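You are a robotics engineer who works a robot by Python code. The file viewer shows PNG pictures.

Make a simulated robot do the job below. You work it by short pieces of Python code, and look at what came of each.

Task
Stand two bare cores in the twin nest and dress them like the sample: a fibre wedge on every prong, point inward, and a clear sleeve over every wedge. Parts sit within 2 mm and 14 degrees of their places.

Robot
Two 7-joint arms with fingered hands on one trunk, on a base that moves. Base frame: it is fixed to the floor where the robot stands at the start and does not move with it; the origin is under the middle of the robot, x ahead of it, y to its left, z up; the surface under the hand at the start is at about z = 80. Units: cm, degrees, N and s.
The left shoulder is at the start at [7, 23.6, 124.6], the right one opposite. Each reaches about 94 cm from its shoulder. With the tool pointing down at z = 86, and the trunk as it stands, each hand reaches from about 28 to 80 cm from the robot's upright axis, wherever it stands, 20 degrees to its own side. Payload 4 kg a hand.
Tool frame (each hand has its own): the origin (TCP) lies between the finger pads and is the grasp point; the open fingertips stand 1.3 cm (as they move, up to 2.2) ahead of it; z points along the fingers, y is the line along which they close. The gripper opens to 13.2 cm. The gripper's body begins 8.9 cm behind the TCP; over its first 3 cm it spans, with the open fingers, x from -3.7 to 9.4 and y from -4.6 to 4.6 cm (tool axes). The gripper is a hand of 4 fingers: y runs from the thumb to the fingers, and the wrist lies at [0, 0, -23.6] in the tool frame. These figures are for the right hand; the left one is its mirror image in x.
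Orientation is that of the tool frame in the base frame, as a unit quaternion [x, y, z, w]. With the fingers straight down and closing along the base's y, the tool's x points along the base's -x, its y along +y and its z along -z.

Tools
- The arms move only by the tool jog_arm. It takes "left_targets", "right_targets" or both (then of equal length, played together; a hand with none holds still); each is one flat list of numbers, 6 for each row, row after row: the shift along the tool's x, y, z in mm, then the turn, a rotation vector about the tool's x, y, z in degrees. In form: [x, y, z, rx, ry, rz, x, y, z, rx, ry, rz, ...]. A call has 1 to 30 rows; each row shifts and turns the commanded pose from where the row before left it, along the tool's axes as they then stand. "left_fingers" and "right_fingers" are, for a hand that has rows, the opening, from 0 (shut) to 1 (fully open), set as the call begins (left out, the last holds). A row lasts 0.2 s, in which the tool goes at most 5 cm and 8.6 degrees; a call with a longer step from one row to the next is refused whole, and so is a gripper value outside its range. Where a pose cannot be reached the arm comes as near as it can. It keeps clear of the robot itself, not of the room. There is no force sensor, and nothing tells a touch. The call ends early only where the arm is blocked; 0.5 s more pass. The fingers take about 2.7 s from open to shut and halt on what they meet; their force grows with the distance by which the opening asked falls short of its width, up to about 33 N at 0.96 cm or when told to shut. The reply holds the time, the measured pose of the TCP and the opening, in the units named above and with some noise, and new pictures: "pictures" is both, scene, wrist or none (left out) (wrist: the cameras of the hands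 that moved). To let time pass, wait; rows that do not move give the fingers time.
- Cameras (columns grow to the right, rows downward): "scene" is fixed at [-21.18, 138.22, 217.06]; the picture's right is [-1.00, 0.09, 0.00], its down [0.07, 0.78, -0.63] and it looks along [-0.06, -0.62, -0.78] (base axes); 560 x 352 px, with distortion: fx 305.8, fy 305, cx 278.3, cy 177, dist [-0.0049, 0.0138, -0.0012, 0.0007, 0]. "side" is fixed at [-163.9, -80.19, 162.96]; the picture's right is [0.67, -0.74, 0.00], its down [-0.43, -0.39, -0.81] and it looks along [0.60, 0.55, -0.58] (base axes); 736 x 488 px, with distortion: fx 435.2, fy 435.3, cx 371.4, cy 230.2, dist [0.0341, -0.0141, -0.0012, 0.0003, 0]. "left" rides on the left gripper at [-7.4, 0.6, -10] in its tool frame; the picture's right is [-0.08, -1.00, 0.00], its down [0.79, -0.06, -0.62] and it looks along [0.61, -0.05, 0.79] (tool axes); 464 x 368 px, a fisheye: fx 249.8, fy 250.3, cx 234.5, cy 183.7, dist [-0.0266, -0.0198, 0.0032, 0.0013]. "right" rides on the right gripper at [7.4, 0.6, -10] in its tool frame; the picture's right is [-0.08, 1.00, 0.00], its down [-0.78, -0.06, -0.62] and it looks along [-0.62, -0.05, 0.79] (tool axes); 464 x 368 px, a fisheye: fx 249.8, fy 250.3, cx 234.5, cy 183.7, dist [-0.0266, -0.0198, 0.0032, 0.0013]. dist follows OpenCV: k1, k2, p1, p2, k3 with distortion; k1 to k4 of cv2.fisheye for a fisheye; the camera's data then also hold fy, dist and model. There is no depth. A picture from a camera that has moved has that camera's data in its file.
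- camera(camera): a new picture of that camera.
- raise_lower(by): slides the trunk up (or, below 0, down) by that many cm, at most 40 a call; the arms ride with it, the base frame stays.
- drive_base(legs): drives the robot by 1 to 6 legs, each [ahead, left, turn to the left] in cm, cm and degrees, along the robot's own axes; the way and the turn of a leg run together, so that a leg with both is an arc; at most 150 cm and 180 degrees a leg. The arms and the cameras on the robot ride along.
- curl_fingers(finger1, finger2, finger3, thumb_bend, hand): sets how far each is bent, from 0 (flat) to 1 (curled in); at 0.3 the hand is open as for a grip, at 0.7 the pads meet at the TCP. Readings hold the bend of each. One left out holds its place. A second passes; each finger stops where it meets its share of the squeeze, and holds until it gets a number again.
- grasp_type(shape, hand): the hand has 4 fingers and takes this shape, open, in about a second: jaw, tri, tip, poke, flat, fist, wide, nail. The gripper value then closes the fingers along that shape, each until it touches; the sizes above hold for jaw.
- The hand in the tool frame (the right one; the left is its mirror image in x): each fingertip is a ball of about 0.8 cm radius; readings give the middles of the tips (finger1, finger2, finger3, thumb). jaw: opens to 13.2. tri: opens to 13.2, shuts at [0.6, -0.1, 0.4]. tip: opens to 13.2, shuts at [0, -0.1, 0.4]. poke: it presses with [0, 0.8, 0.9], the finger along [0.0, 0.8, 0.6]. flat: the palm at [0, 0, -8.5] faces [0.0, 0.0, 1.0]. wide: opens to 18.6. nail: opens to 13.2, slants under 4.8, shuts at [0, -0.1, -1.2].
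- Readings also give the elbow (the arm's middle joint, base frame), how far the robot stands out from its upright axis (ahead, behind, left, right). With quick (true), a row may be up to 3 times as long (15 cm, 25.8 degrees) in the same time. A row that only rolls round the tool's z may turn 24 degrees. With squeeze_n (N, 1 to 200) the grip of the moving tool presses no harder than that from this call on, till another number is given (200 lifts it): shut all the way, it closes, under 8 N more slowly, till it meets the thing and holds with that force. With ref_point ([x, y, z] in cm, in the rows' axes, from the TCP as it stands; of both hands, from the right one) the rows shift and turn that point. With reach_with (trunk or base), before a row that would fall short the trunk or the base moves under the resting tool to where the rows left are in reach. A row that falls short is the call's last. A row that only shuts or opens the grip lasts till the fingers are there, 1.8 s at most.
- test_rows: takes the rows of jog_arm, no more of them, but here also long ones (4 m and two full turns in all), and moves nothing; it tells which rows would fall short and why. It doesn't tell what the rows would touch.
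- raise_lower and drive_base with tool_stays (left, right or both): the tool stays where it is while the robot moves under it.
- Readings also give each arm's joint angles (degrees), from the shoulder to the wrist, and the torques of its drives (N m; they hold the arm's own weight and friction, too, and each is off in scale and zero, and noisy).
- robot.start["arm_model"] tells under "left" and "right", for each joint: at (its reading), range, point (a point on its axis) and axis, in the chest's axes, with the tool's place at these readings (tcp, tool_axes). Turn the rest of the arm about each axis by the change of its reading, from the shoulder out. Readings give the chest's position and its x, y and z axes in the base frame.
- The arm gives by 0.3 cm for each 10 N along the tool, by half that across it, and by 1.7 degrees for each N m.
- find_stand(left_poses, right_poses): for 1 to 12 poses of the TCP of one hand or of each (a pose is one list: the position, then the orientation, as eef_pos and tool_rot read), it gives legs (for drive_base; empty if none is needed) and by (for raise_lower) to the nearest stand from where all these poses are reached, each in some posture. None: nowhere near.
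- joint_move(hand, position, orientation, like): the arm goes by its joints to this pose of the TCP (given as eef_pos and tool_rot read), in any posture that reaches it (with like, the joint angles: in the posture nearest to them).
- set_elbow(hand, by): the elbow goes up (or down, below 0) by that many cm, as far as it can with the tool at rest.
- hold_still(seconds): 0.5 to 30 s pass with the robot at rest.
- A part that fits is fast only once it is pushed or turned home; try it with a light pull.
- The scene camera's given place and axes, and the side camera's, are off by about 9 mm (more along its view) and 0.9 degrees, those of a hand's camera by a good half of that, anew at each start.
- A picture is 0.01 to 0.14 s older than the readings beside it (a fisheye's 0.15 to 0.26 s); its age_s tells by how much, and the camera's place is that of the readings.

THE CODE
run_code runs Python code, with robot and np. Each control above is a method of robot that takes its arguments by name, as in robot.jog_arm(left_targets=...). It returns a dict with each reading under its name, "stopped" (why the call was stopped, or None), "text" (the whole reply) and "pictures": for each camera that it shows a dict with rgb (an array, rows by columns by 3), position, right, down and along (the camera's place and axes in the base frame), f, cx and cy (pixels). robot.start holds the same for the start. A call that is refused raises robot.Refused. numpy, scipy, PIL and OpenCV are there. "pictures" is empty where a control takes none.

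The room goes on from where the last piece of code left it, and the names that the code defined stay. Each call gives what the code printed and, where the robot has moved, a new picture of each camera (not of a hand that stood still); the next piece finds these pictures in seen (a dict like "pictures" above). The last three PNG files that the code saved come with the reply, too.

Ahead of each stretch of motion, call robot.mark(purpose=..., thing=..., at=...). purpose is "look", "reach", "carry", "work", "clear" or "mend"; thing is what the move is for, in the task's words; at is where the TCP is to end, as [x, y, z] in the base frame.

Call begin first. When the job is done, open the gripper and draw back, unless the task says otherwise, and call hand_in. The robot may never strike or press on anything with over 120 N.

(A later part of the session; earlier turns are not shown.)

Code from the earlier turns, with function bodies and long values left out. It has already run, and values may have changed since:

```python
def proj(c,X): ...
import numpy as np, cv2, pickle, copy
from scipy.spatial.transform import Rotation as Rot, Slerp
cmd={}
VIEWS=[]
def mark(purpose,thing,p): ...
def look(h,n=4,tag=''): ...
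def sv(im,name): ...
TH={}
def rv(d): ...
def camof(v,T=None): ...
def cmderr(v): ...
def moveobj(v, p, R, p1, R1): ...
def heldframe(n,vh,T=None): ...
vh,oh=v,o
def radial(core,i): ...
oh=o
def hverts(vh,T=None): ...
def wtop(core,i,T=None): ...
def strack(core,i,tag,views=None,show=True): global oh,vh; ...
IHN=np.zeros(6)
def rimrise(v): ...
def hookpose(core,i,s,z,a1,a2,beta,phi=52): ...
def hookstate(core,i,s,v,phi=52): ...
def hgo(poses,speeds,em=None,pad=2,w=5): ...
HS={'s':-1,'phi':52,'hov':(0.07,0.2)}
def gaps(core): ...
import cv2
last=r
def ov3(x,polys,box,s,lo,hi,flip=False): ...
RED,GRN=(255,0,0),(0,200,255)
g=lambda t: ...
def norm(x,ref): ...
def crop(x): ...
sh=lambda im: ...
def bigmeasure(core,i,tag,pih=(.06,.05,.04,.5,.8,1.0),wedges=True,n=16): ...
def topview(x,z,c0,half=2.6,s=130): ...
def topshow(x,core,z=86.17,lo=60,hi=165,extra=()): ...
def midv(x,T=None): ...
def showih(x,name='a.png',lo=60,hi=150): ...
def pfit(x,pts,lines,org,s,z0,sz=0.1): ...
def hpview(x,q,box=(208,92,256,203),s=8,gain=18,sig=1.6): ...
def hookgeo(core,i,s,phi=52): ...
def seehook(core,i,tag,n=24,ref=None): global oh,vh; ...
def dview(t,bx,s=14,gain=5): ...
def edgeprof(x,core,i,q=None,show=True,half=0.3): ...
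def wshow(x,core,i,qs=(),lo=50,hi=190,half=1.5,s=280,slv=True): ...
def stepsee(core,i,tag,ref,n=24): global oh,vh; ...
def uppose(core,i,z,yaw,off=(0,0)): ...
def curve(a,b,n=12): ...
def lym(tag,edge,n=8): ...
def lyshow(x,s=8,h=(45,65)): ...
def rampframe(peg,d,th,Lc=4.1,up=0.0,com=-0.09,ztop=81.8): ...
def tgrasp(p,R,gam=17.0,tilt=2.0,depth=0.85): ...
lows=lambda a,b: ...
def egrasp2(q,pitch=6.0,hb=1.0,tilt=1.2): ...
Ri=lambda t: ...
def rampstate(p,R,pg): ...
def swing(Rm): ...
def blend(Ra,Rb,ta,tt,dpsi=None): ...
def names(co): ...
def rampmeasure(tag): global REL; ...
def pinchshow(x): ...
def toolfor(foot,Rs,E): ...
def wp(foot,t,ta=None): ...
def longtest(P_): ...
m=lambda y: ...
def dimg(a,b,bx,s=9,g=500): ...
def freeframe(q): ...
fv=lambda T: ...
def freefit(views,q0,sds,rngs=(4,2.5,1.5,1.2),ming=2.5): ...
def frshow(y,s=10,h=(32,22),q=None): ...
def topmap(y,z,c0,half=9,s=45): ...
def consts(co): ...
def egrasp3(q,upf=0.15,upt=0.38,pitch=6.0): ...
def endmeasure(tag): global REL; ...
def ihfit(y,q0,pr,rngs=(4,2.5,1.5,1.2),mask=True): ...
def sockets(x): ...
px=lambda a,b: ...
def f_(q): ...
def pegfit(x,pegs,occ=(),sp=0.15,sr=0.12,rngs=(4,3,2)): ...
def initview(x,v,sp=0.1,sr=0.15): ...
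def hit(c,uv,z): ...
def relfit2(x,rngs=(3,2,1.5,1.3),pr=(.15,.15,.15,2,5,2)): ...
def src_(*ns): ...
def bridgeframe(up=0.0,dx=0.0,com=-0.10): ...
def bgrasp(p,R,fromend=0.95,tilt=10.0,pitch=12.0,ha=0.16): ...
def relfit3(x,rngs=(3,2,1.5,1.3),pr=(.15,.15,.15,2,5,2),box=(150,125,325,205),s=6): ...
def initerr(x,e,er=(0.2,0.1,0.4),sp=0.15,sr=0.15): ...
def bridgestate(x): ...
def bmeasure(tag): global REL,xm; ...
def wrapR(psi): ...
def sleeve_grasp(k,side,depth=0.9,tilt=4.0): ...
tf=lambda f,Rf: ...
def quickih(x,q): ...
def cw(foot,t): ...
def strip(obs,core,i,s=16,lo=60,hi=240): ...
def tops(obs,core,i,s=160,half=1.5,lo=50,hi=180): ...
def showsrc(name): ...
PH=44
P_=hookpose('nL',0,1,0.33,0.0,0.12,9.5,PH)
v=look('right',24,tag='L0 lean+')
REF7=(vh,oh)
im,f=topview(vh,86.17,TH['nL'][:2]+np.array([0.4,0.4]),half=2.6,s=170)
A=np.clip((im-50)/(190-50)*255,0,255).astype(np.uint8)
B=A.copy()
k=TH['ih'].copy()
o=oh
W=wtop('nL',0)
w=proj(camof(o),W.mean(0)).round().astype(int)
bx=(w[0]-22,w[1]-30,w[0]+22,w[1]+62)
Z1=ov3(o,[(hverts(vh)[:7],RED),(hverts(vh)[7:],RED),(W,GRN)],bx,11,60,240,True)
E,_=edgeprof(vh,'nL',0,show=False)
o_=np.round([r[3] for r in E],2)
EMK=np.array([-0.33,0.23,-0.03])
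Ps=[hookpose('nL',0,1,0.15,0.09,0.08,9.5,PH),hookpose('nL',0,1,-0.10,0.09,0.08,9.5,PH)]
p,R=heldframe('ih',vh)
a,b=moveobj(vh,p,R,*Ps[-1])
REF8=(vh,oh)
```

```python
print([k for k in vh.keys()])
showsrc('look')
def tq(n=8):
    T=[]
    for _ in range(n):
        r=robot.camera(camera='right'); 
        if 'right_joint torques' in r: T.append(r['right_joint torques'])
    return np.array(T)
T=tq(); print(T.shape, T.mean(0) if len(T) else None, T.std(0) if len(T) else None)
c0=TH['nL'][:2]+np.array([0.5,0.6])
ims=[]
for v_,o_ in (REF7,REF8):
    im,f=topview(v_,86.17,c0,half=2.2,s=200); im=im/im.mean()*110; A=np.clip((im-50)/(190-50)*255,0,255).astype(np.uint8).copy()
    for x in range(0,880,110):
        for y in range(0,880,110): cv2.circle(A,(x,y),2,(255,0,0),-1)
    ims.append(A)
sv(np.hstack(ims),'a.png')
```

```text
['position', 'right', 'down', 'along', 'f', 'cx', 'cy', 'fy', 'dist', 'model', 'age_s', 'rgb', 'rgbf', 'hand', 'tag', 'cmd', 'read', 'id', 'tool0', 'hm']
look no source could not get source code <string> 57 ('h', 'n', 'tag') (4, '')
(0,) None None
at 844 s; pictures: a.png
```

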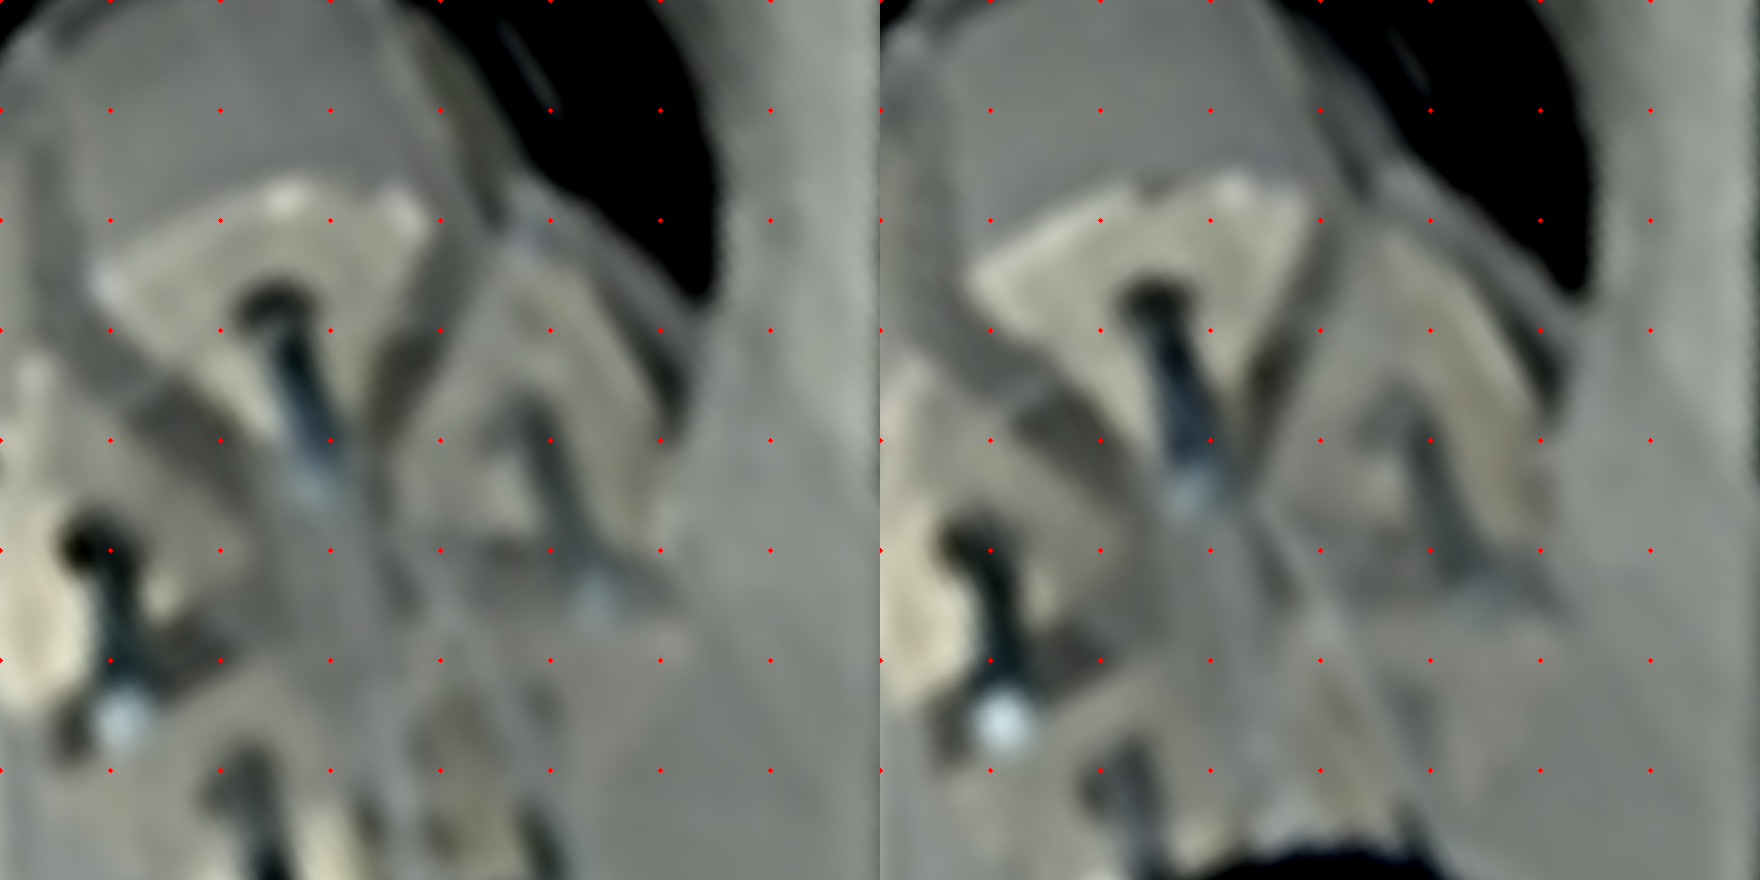

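```python
print(type(VIEWS), type(vh['read']), vh['read'] if not isinstance(vh['read'],dict) else list(vh['read'].keys()))
L=list(VIEWS.values()) if isinstance(VIEWS,dict) else VIEWS
for v_ in L[-140:]:
    if v_.get('hand')=='right' and isinstance(v_.get('read'),dict) and 'right_joint torques' in v_['read']:
        print(v_['tag'], np.round(v_['cmd'][0],2), v_['read']['right_joint torques'])
```

```text
eft_bend', 'left_fingertips', 'left_joint angles', 'left_joint torques', 'left_elbow', 'right_eef_pos', 'right_tool_rot', 'right_grip_width', 'right_shape', 'right_bend', 'right_fingertips', 'right_joint angles', 'right_joint torques', 'right_elbow', "right joints allow a turn about the tool's z of", 'trunk travel left (down, up)', 'robot x, y, heading', 'stands out', 'chest position', 'chest axes']
at s2 [ -0.98 -27.91  87.15] [29.34, -1.38, 7.7, -1.98, 0.13, 0.26, 0.02]
grip s2 [ -0.98 -27.91  87.15] [29.23, -1.21, 7.69, -1.87, 0.11, 0.22, 0.05]
hover s nR1 [ 1.29 -2.38 95.08] [32.71, 1.97, 6.24, -3.53, -0.12, 0.2, 0.01]
lean nR1 [ 1.39 -2.62 92.91] [33.08, 1.94, 6.58, -3.33, -0.14, 0.16, 0.07]
hooked [ 1.15 -2.68 92.09] [31.1, 1.77, 5.96, -3.12, -0.09, 0.1, 0.06]
chk [ 1.15 -2.68 92.09] [31.1, 1.77, 5.96, -3.12, -0.09, 0.1, 0.06]
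again [ 1.15 -2.68 92.74] [31.71, 1.19, 6.26, -3.58, -0.13, 0.2, 0.05]
lean2 [ 1.48 -2.94 92.61] [33.02, 1.5, 6.24, -3.28, -0.17, 0.17, 0.07]
hooked [ 1.18 -2.95 91.94] [31.74, 1.34, 5.78, -3.03, -0.09, 0.12, 0.07]
chk [ 1.18 -2.95 91.94] [31.74, 1.34, 5.78, -3.03, -0.09, 0.12, 0.07]
again2 [ 1.18 -2.95 92.64] [32.85, 1.13, 6.03, -3.58, -0.2, 0.3, 0.03]
map [ 1.18 -2.95 92.64] [32.85, 1.13, 6.03, -3.58, -0.2, 0.3, 0.03]
lean3 [-0.14 -2.52 92.57] [30.55, 1.74, 7.05, -2.89, -0.17, 0.1, 0.04]
dip3 [-0.17 -2.52 92.22] [31.13, 1.83, 6.89, -3.19, -0.12, 0.14, 0.02]
pull3 [ 0.03 -2.61 92.25] [31.3, 1.94, 7.12, -3.08, -0.1, 0.04, 0.05]
down3 [-0.02 -2.59 92.03] [30.71, 1.78, 7.01, -2.78, -0.06, 0.02, 0.07]
clear1 [ 0.   -2.44 95.33] [31.33, 1.6, 7.28, -2.87, -0.19, -0.02, 0.07]
ctx [ 0.   -2.44 95.33] [31.33, 1.6, 7.28, -2.87, -0.19, -0.02, 0.07]
lean R1 d [-0.23 -2.5  92.69] [31.49, 1.47, 7.43, -2.6, -0.17, 0.06, 0.08]
dip4 [-0.2  -2.48 92.26] [31.01, 1.44, 7.25, -2.5, -0.12, 0.02, 0.09]
pull4 [ 0.13 -2.71 92.26] [31.11, 1.19, 7.25, -2.82, -0.11, 0.01, 0.07]
down4 [ 0.08 -2.7  91.98] [29.94, 1.57, 6.82, -2.95, -0.08, -0.03, 0.06]
up4 [ 0.36 -3.25 92.04] [31.11, 0.93, 7.31, -2.88, 0.03, 0.2, 0.05]
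deep [ 0.48 -3.48 90.3 ] [32.29, 1.43, 7.77, -2.31, 0.16, 0.14, 0.09]
up s nR1 [ 0.48 -3.48 92.5 ] [31.15, 0.53, 7.28, -3.14, 0.12, 0.28, 0.02]
pre ends4 [-11.58   3.44  84.36] [27.52, 2.25, 7.02, -1.47, 0.34, 0.07, 0.09]
at ends4 [-11.61   3.51  81.11] [25.66, 0.77, 6.75, -1.66, 0.44, -0.06, 0.06]
grip ends4 [-11.61   3.51  81.11] [25.22, 1.04, 6.19, -0.67, 0.3, 0.45, 0.09]
over mat4 [ -4.27 -25.15  83.16] [26.7, -1.0, 7.79, -0.72, 0.08, 0.17, 0.09]
laid4 [ -4.42 -25.25  84.98] [27.41, -0.89, 8.05, -0.79, 0.14, 0.21, 0.01]
pre over4 [ -7.33 -26.43  84.87] [21.25, -0.07, 8.15, 1.12, 1.05, 0.2, 0.04]
at over4 [ -6.52 -25.74  82.16] [22.08, 1.04, 8.64, 1.36, 1.3, -0.04, 0.09]
at over4 b [ -6.52 -25.7   82.04] [21.12, -0.11, 8.09, 0.53, 1.52, -0.18, 0.05]
grip over4 [ -6.52 -25.7   82.04] [22.17, 0.64, 9.06, 0.92, 1.95, -0.14, 0.03]
over peg4 [ -1.18 -28.54  88.85] [23.94, 6.39, 7.96, 1.03, 0.83, 0.99, 0.04]
on peg4 [ -1.35 -28.5   87.06] [24.81, 7.01, 7.63, 1.04, 0.61, 0.98, 0.03]
pre s2 [ -1.09 -27.78  89.96] [29.51, -1.48, 7.19, -2.3, 0.03, 0.14, 0.03]
at s2 [ -1.14 -27.94  87.09] [29.58, -1.68, 7.46, -1.63, 0.19, 0.19, 0.08]
at s2 [ -1.14 -27.83  87.09] [29.45, -0.93, 7.82, -1.5, 0.07, 0.15, 0.08]
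grip s2 [ -1.14 -27.83  87.09] [28.99, -1.47, 7.72, -1.83, 0.1, 0.22, 0.05]
pre ends4b [  2.37 -27.37  85.3 ] [29.53, -1.32, 7.61, -1.82, -0.05, -0.07, 0.09]
at ends4b [  3.48 -27.09  82.18] [28.71, -0.71, 6.57, -2.17, 0.03, -0.03, 0.08]
at ends4c [  3.54 -27.25  82.05] [27.45, -0.44, 5.75, -2.3, 0.01, -0.22, -0.03]
grip ends4b [  3.54 -27.25  82.05] [28.12, -1.08, 6.86, -1.82, 1.12, -0.08, 0.08]
over ramp [ -0.45 -27.12  83.94] [32.23, -0.01, 6.19, -2.52, -0.49, 0.22, 0.07]
on ramp [ -0.27 -27.15  83.2 ] [31.97, -0.48, 5.93, -2.21, -0.49, 0.11, 0.05]
ramp free [ -0.27 -27.15  83.2 ] [31.99, -0.4, 6.15, -2.34, -0.54, 0.12, 0.05]
pre ramp [ -4.4  -30.11  84.32] [13.88, 7.01, 6.43, 3.02, 2.26, 0.44, 0.05]
at ramp [ -2.18 -28.49  83.45] [15.09, 7.36, 6.68, 3.42, 2.41, 0.47, 0.02]
at ramp b [ -2.24 -28.49  83.35] [14.3, 6.57, 6.77, 3.17, 2.35, 0.48, 0.03]
grip ramp [ -2.24 -28.49  83.35] [14.84, 7.1, 6.79, 3.31, 2.36, 0.49, 0.04]
upright [  2.48 -22.41  90.55] [30.6, 0.14, 8.52, -1.24, 0.15, 0.11, 0.01]
upright 2 [  2.48 -22.41  90.55] [30.6, 0.14, 8.52, -1.24, 0.15, 0.11, 0.01]
lost2 [ 2.59  4.78 94.95] [31.94, 3.26, 4.99, -4.34, -0.14, 0.02, 0.04]
pre ends4d [  8.5  -19.24  85.29] [36.57, 0.66, 2.95, -4.98, -0.42, 0.22, 0.09]
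at ends4d [  8.59 -19.37  82.14] [30.82, 0.78, 1.46, -3.89, -0.3, -0.2, 0.08]
at ends4e [  8.55 -19.48  82.26] [35.44, -0.04, 3.4, -4.52, -0.32, 0.31, 0.03]
grip ends4e [  8.55 -19.48  82.26] [35.92, 0.3, 3.62, -4.22, -0.26, 0.21, 0.08]
over ramp2 [ -0.01 -22.01  83.87] [31.72, 0.04, 6.6, -1.93, -0.56, -0.02, 0.08]
on ramp2 [ -0.03 -21.86  83.18] [31.9, 0.55, 6.73, -1.68, -0.53, -0.08, 0.08]
on ramp2b [ -0.1  -21.7   83.12] [30.53, -0.42, 6.57, -1.93, -0.57, -0.02, 0.08]
ramp2 free [ -0.1  -21.7   83.12] [31.66, 0.3, 6.69, -1.91, -0.57, -0.08, 0.07]
rolled off [ -0.1  -21.7   83.12] [31.66, 0.3, 6.69, -1.91, -0.57, -0.08, 0.07]
over ends5 [ -0.76 -19.97  84.23] [30.66, -0.45, 7.6, -1.94, -0.14, 0.18, 0.09]
at ends5 [ -0.78 -19.96  82.23] [28.4, -0.52, 6.74, -1.79, -0.17, 0.09, 0.01]
at ends5b [ -0.82 -20.14  82.21] [28.67, 0.09, 6.4, -1.36, -0.32, 0.07, 0.03]
grip ends5 [ -0.84 -20.07  82.24] [28.28, -0.43, 6.68, -1.79, 0.48, -0.3, 0.05]
over ramp3 [ -0.29 -17.08  84.05] [32.88, 0.51, 6.9, -1.85, -0.45, 0.1, 0.04]
on ramp3 [  0.03 -17.14  83.42] [33.53, 0.51, 6.97, -1.53, -0.28, 0.12, 0.09]
on ramp3b [  0.04 -17.    83.4 ] [32.82, 0.25, 6.81, -1.82, -0.27, 0.17, 0.05]
ramp3 free [  0.04 -17.    83.3 ] [32.8, -0.01, 6.93, -1.86, -0.33, 0.2, 0.05]
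rolled off 2 [  0.04 -17.    83.3 ] [32.8, -0.01, 6.93, -1.86, -0.33, 0.2, 0.05]
over ends6 [ -0.3  -13.76  84.  ] [31.04, 0.47, 8.39, -0.8, 0.26, 0.12, 0.03]
at ends6 [ -0.3  -13.76  81.62] [29.98, -0.17, 7.91, -0.78, 0.07, 0.06, 0.04]
grip ends6 [ -0.3  -13.76  81.62] [30.96, 0.45, 7.99, -0.76, 0.11, -0.08, 0.02]
over bridge [  2.04 -22.76  83.86] [27.61, 0.54, 9.05, 0.19, 1.14, 0.44, 0.07]
on bridge [  1.96 -22.72  83.06] [27.91, 1.25, 8.31, 0.04, 0.8, 0.32, 0.05]
bridge free [  1.96 -22.72  83.06] [28.42, 0.91, 8.75, 0.06, 1.03, 0.52, 0.03]
over bridge pinch [ -0.81 -23.05  85.67] [25.96, -1.55, 8.51, -0.88, 0.76, 0.04, 0.11]
at bridge pinch [ -0.21 -22.4   82.65] [28.17, -0.17, 8.04, -0.37, 0.62, -0.06, 0.08]
grip bridge [ -0.21 -22.4   82.65] [27.62, -0.79, 8.12, -0.49, 0.62, 0.01, 0.06]
grip bridge 2 [ -0.21 -22.4   82.65] [27.62, -0.79, 8.12, -0.49, 0.62, 0.01, 0.06]
over peg6 [ -1.16 -17.7   88.58] [30.28, 3.42, 6.71, 0.65, 0.36, 1.08, -0.01]
over peg6 [ -1.16 -17.7   88.58] [30.28, 3.42, 6.71, 0.65, 0.36, 1.08, -0.01]
on peg6 [ -1.16 -17.68  86.82] [29.53, 3.24, 6.45, 0.25, 0.2, 1.07, -0.01]
pre s2 [ -1.16 -17.65  89.9 ] [28.37, -0.22, 9.1, -0.11, 0.42, 0.03, 0.02]
at s2 [ -1.11 -17.49  86.98] [29.38, 0.56, 9.14, 0.22, 0.35, -0.09, 0.09]
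grip s2 b [ -1.11 -17.49  86.98] [28.8, 0.04, 8.72, 0.06, 0.39, -0.02, 0.06]
carry 1 [  2.81 -13.91  96.62] [31.01, 0.21, 8.36, -2.41, 0.45, 0.09, 0.01]
carry 2 [ 4.3  -0.09 96.74] [33.89, 1.61, 6.98, -2.98, 0.32, 0.27, 0.02]
hover s nL0 [ 2.64  4.89 95.24] [33.17, 1.53, 6.38, -3.2, 0.31, 0.29, 0.04]
lean L0 [ 2.4   4.72 92.75] [33.2, 1.61, 6.34, -3.12, 0.27, 0.34, 0.06]
dip L0 [ 2.39  4.74 92.29] [31.74, 1.84, 6.02, -2.82, 0.25, 0.2, 0.04]
pull L0 [ 2.12  4.95 92.31] [32.95, 1.3, 6.39, -3.02, 0.29, 0.24, 0.04]
down L0 [ 2.01  4.93 92.06] [31.19, 1.83, 6.34, -2.6, 0.18, 0.19, 0.04]
up L0 [ 1.49  5.06 92.14] [31.01, 1.77, 7.03, -2.63, 0.28, 0.15, 0.04]
up L0 b [ 1.49  5.06 92.14] [31.01, 1.77, 7.03, -2.63, 0.28, 0.15, 0.04]
off L0 [ 1.52  5.   92.66] [32.63, 2.07, 7.51, -2.6, 0.35, 0.09, 0.07]
L0 lean+ [ 1.67  6.1  92.73] [31.94, 1.88, 5.87, -3.75, 0.03, 0.09, 0.11]
L0 dip+ [ 1.61  6.2  92.31] [30.94, 2.14, 5.85, -3.44, 0.06, 0.1, 0.06]
at 844 s; pictures: none, as the robot has not moved
```

```python
EMK=np.array([-0.35,0.22,-0.01])
Ps=[hookpose('nL',0,1,-0.135,0.09,0.08,9.5,PH),hookpose('nL',0,1,-0.14,-0.12,-0.13,9.5,PH)]
p,R=heldframe('ih',vh); a,b=moveobj(vh,p,R,*Ps[-1]); mark('carry','clear sleeve',a)
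hgo(Ps,[0.05,0.1],em=EMK,pad=3,w=2)
hs,kn=stepsee('nL',0,'L0 pull+',REF8[1]); REF9=(vh,oh)
def pair(seq,c0=None,half=2.2,s=150):
    c0=TH['nL'][:2]+np.array([0.5,0.6]) if c0 is None else c0; ims=[]
    for v_,o_ in seq:
        im,f=topview(v_,86.17,c0,half=half,s=s); im=im/im.mean()*110; A=np.clip((im-50)/(190-50)*255,0,255).astype(np.uint8).copy()
        for x in range(0,A.shape[1],s//2):
            for y in range(0,A.shape[0],s//2): cv2.circle(A,(x,y),2,(255,0,0),-1)
        ims.append(A)
    return np.hstack(ims)
sv(pair([REF7,REF8,REF9]),'m.png')
```

```text
right t 845.9 at [ 1.51  6.19 92.34] yaw -55.8 err [-0.2   0.34  0.09] [ 0.3  -0.01  0.24] grip 1.36 q [103.2, -12.3, -117.3, 56.7, -73.1, 29.5, 124.8]
L0 pull+ ih [  0.833  -0.439  -6.069  -4.628  -6.872 -95.104] sd [0.02 0.01 0.01 0.13 0.14 0.28] core [ 0.16   4.585 31.307] zw 86.186 rms 0.12 0.41 0.27 cmderr [-0.323  0.219 -0.042]
   wedges [[-0.04, 0.02, -4.98], [0.01, 0.09, 0.3], [-0.02, 0.02, -1.39], [-0.09, -0.07, 1.1], [-0.06, -0.03, 1.11]]
   sleeve foot against wedge top: out -0.023 tang -0.188 up -0.023 | lean -6.6 7.1 | yaw -2.0 (wedge -5.0)
   hook corner: flank -0.109 back -0.135 up -0.179 | lean 9.7 side 0.1 | yaw 0.5
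   with the old grip:
   hook corner: flank -0.138 back -0.135 up -0.189 | lean 9.8 side 0.2 | yaw 0.2
   torques [31.94, 2.67, 5.61, -3.61, -0.06, 0.07, 0.05] rim [-0.    0.01  0.04  0.16  0.    0.11]
   edges [ 0.06  0.07  0.06  0.08 -0.16  0.02  0.07] [-0.08 -0.22  0.04 -0.04  0.22  0.22  0.22  0.22] [0.18 0.14 0.14 0.11 0.12 0.07 0.05]
at 847 s; pictures: scene, right, side, a.png, b.png, m.png
```

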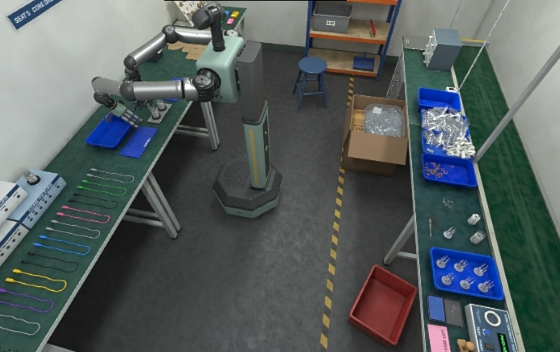

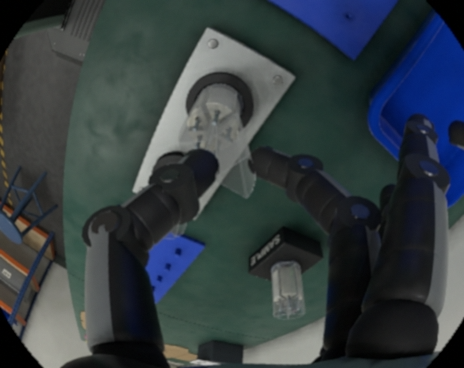

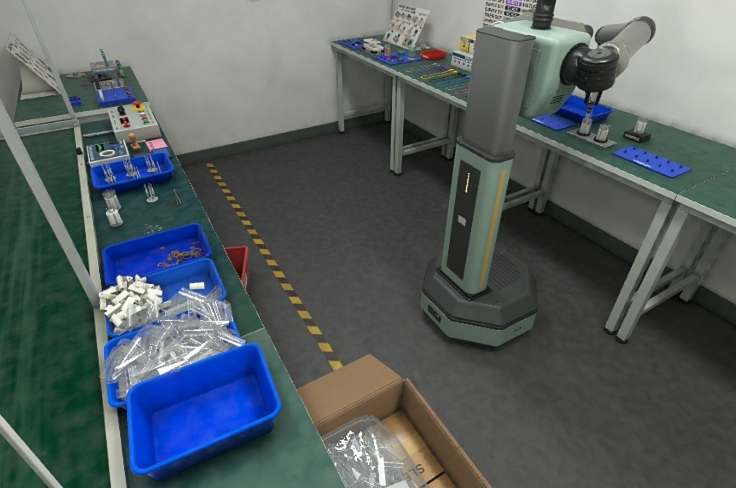

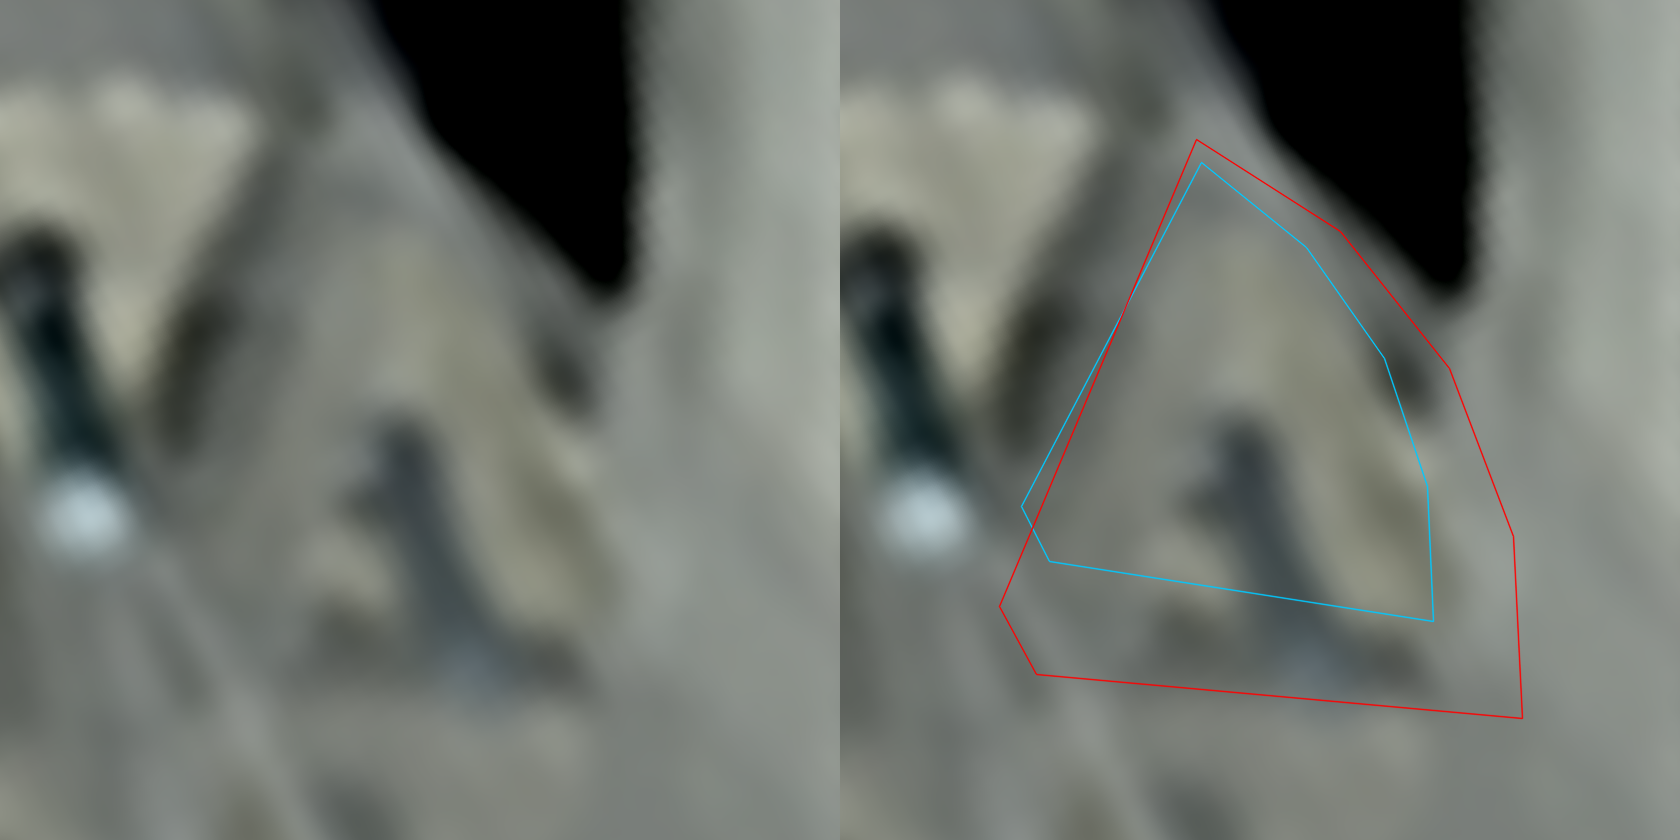

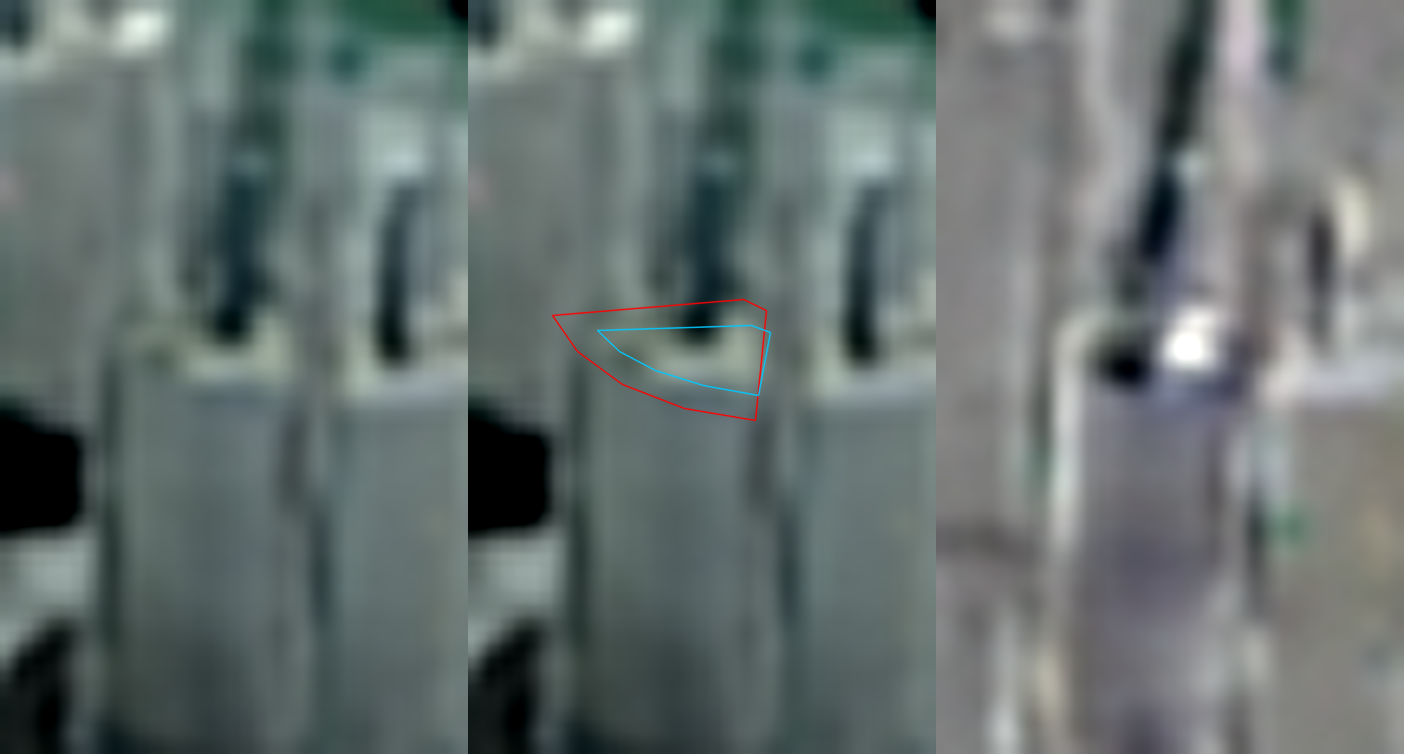

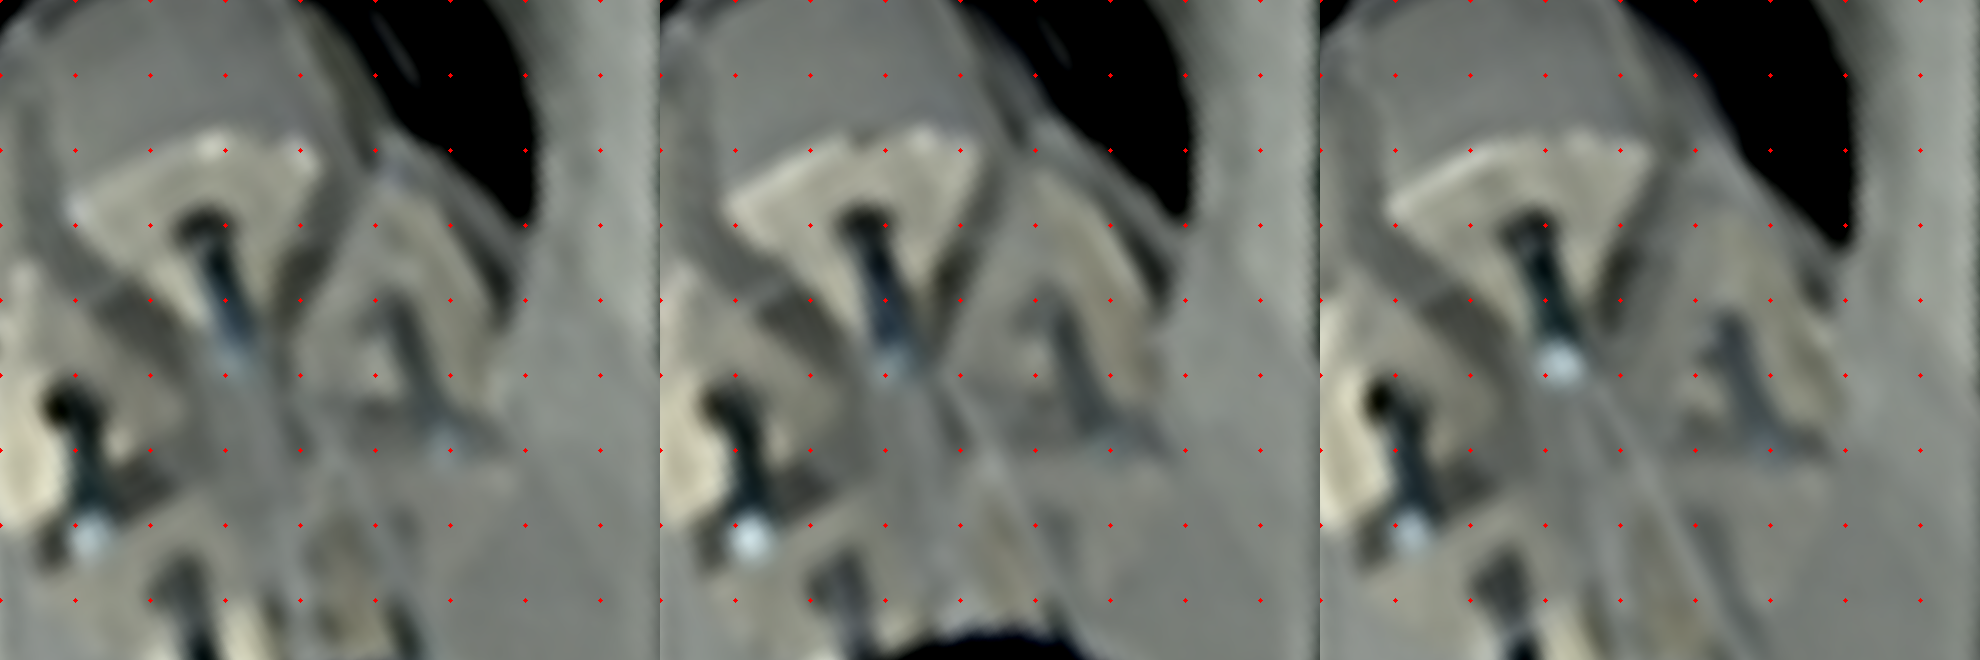

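```python
TH['nL'][5]=31.7; TH['zw'][0]=86.17
hs=hookstate('nL',0,1,vh,PH)
EMK=np.array([-0.34,0.22,-0.025])
Ps=[hookpose('nL',0,1,-0.42,hs[0]+0.02,hs[1]+0.01,9.2,PH)]
p,R=heldframe('ih',vh); a,b=moveobj(vh,p,R,*Ps[-1]); mark('carry','clear sleeve',a); print(a-cmd['right'][0])
hgo(Ps,[0.08],em=EMK,pad=3,w=2)
hs,kn=stepsee('nL',0,'L0 down+',REF9[1]); REF10=(vh,oh)
sv(pair([REF8,REF9,REF10]),'m.png')
```

```text
hook corner: flank -0.144 back -0.135 up -0.172 | lean 9.8 side 0.2 | yaw 0.0
[-0.017 -0.051 -0.247]
right t 848.2 at [ 1.47  6.02 92.1 ] yaw -55.7 err [-0.24  0.22  0.11] [-0.01  0.03  0.35] grip 1.4 q [102.8, -11.8, -117.0, 57.1, -72.8, 29.1, 124.8]
L0 down+ ih [  0.827  -0.428  -6.06   -4.493  -6.897 -95.171] sd [0.02 0.01 0.01 0.13 0.14 0.28] core [ 0.16   4.643 31.375] zw 86.159 rms 0.35 0.45 0.39 cmderr [-0.346  0.195 -0.035]
   wedges [[-0.02, 0.05, -4.55], [0.01, 0.09, 0.3], [-0.02, 0.02, -1.39], [-0.09, -0.07, 1.1], [-0.06, -0.03, 1.11]]
   sleeve foot against wedge top: out -0.120 tang -0.236 up -0.255 | lean -6.0 6.9 | yaw -2.0 (wedge -4.5)
   hook corner: flank -0.098 back -0.207 up -0.399 | lean 9.1 side -0.2 | yaw 0.5
   with the old grip:
   hook corner: flank -0.100 back -0.196 up -0.418 | lean 9.3 side -0.2 | yaw 0.3
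   torques [31.7, 1.81, 5.66, -3.84, -0.02, 0.13, 0.04] rim [-0.    0.03  0.04  0.4   0.   -0.19]
   edges [-0.11  0.1   0.04  0.02 -0.22 -0.04 -0.04] [ 0.04  0.22 -0.19  0.07  0.22  0.21  0.21  0.22] [-0.08 -0.07 -0.07  0.17  0.16  0.17  0.22]
at 848 s; pictures: scene, side, a.png, b.png, m.png
```

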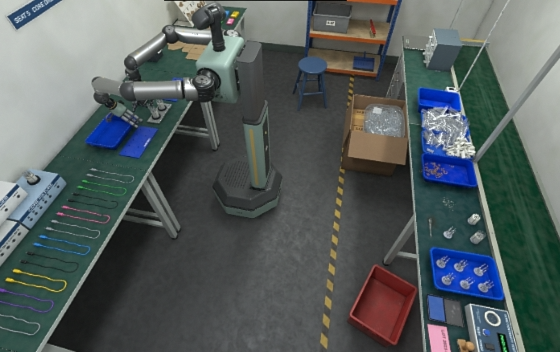

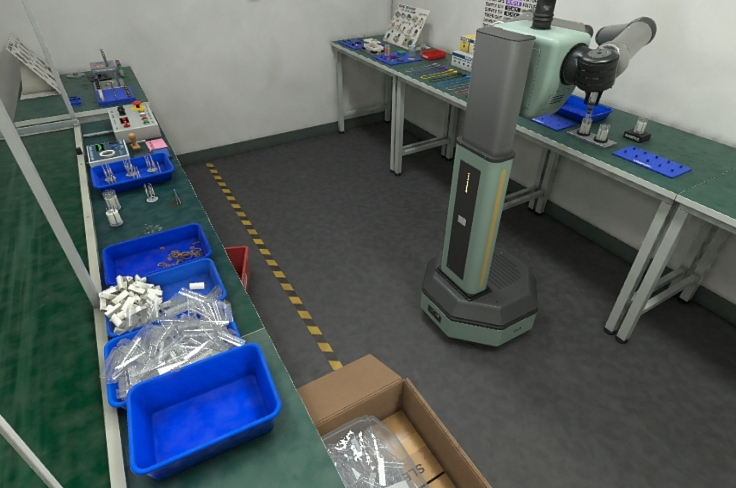

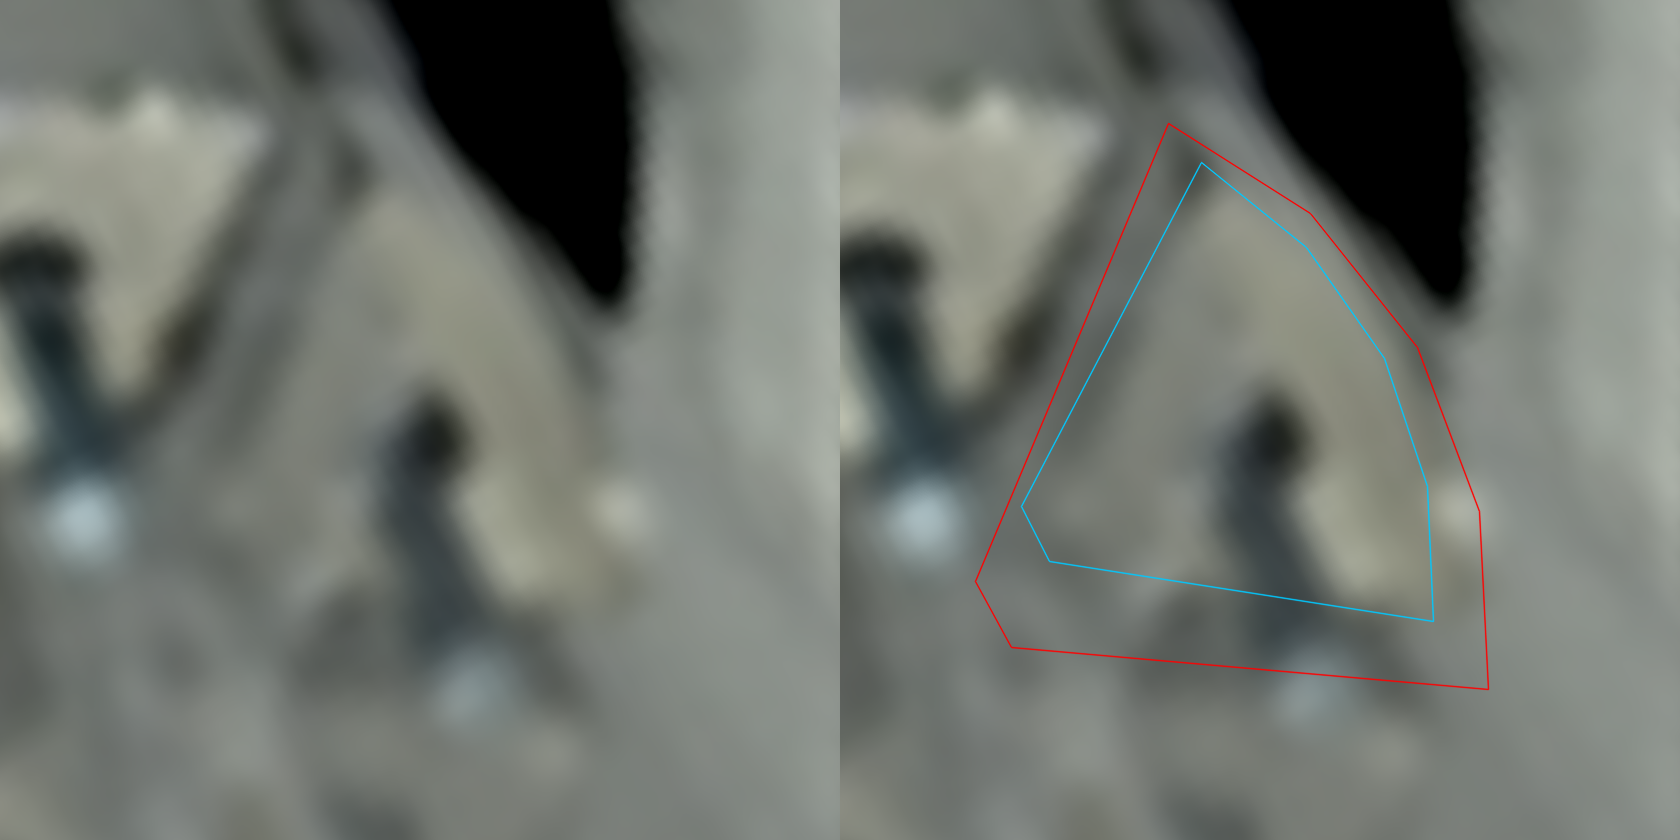

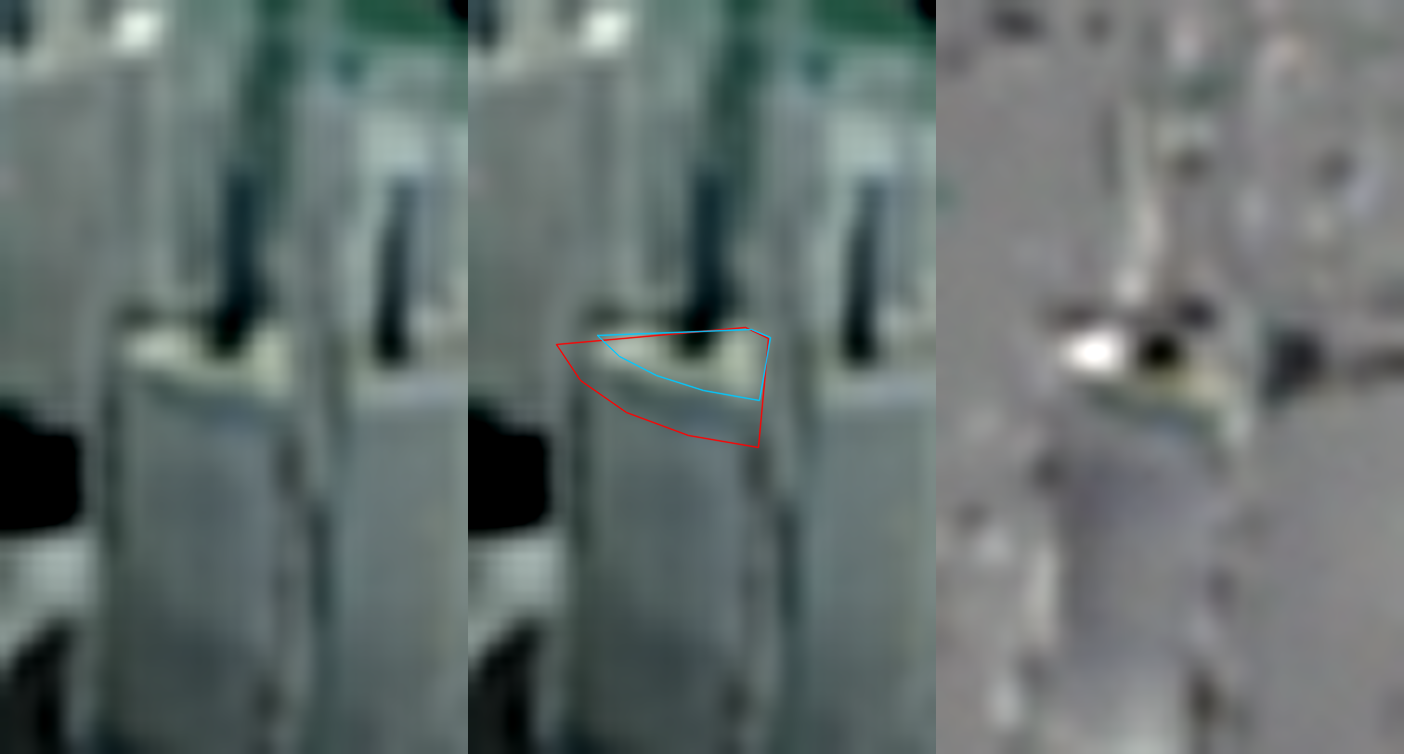

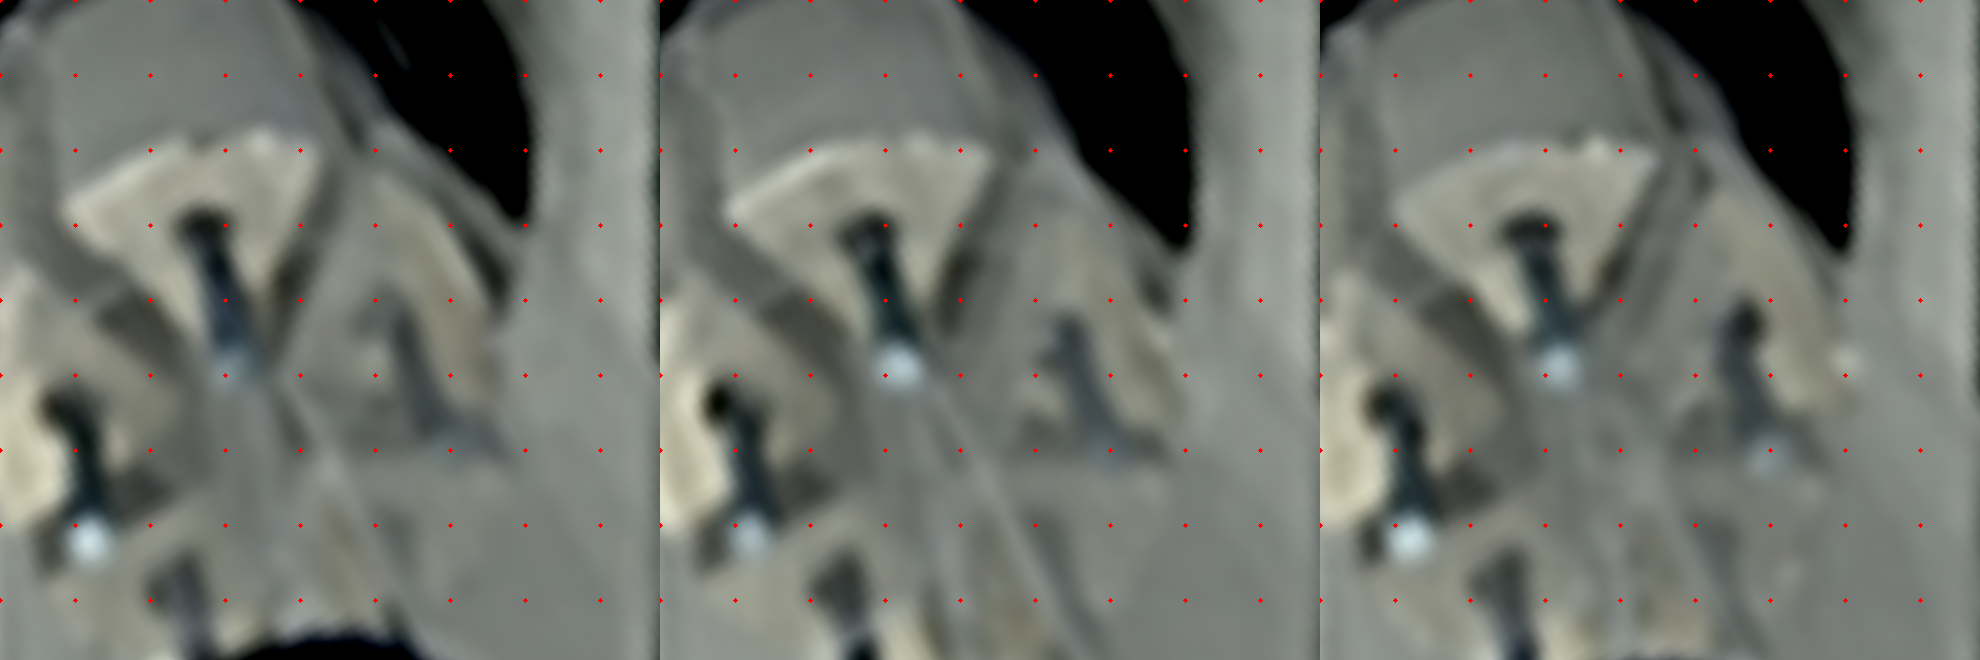

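```python
TH['nL'][:2]=(0.145,4.62); TH['nL'][5]=31.7; TH['zw'][0]=86.17
u_,t_=radial('nL',0); off=(-0.04*u_-0.09*t_)[:2]
p,R=heldframe('ih',vh)
l_=np.cos(np.radians(44))*u_+np.sin(np.radians(44))*t_
P1=uppose('nL',0,-0.5,-1.5,(-0.07*u_-0.13*t_)[:2]); P1=(P1[0],rv(3.0*np.cross([0,0,1],l_))@P1[1])
P2=uppose('nL',0,-1.0,-0.5,off); P3=uppose('nL',0,-2.0,0,off)
a,b=moveobj(vh,p,R,*P3); mark('carry','clear sleeve',a); print(p,P1[0],P3[0],a)
hgo([P1,P2,P3],[0.25,0.25,0.35],em=np.array([-0.3,0.25,-0.02]),pad=3,w=2)
v=look('right',8,tag='L0 deep'); o=look('left',8,tag='obs L0 deep')
r=strack('nL',0,'L0 deep',views=(v,o)); print(IHN, last['right_joint torques'], rimrise(vh)); REF11=(vh,oh)
```

```text
[ 1.139  5.024 85.89 ] [ 1.135  5.078 85.67 ] [ 1.139  5.128 84.17 ] [ 1.391  4.955 90.351]
right t 851.0 at [ 1.04  5.26 90.36] yaw -53.5 err [-0.3   0.36  0.02] [0.33 0.04 0.29] grip 1.21 q [99.9, 1.3, -110.9, 72.9, -64.1, 18.4, 127.2]
L0 deep core moved [ 0.049  0.017 -0.065] cmderr [-0.391  0.32  -0.105]
   sleeve foot against wedge top: out -0.077 tang 0.010 up -2.084 | lean 0.3 -0.4 | yaw 0.1 (wedge -4.8)
   moved in the fingers: top [ 0.07 -0.02 -0.1 ] foot [ 0.02  0.01 -0.1 ] ih change [ 0.02  0.01 -0.09 -0.25  0.43  0.74]
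[  0.852  -0.422  -6.169  -4.901  -6.646 -94.427] [32.44, 1.47, 7.8, -2.38, 0.46, 0.11, 0.05] [ 0.    0.03 -0.01 -0.11  0.    0.66]
at 852 s; pictures: scene, right, side, m.png
```

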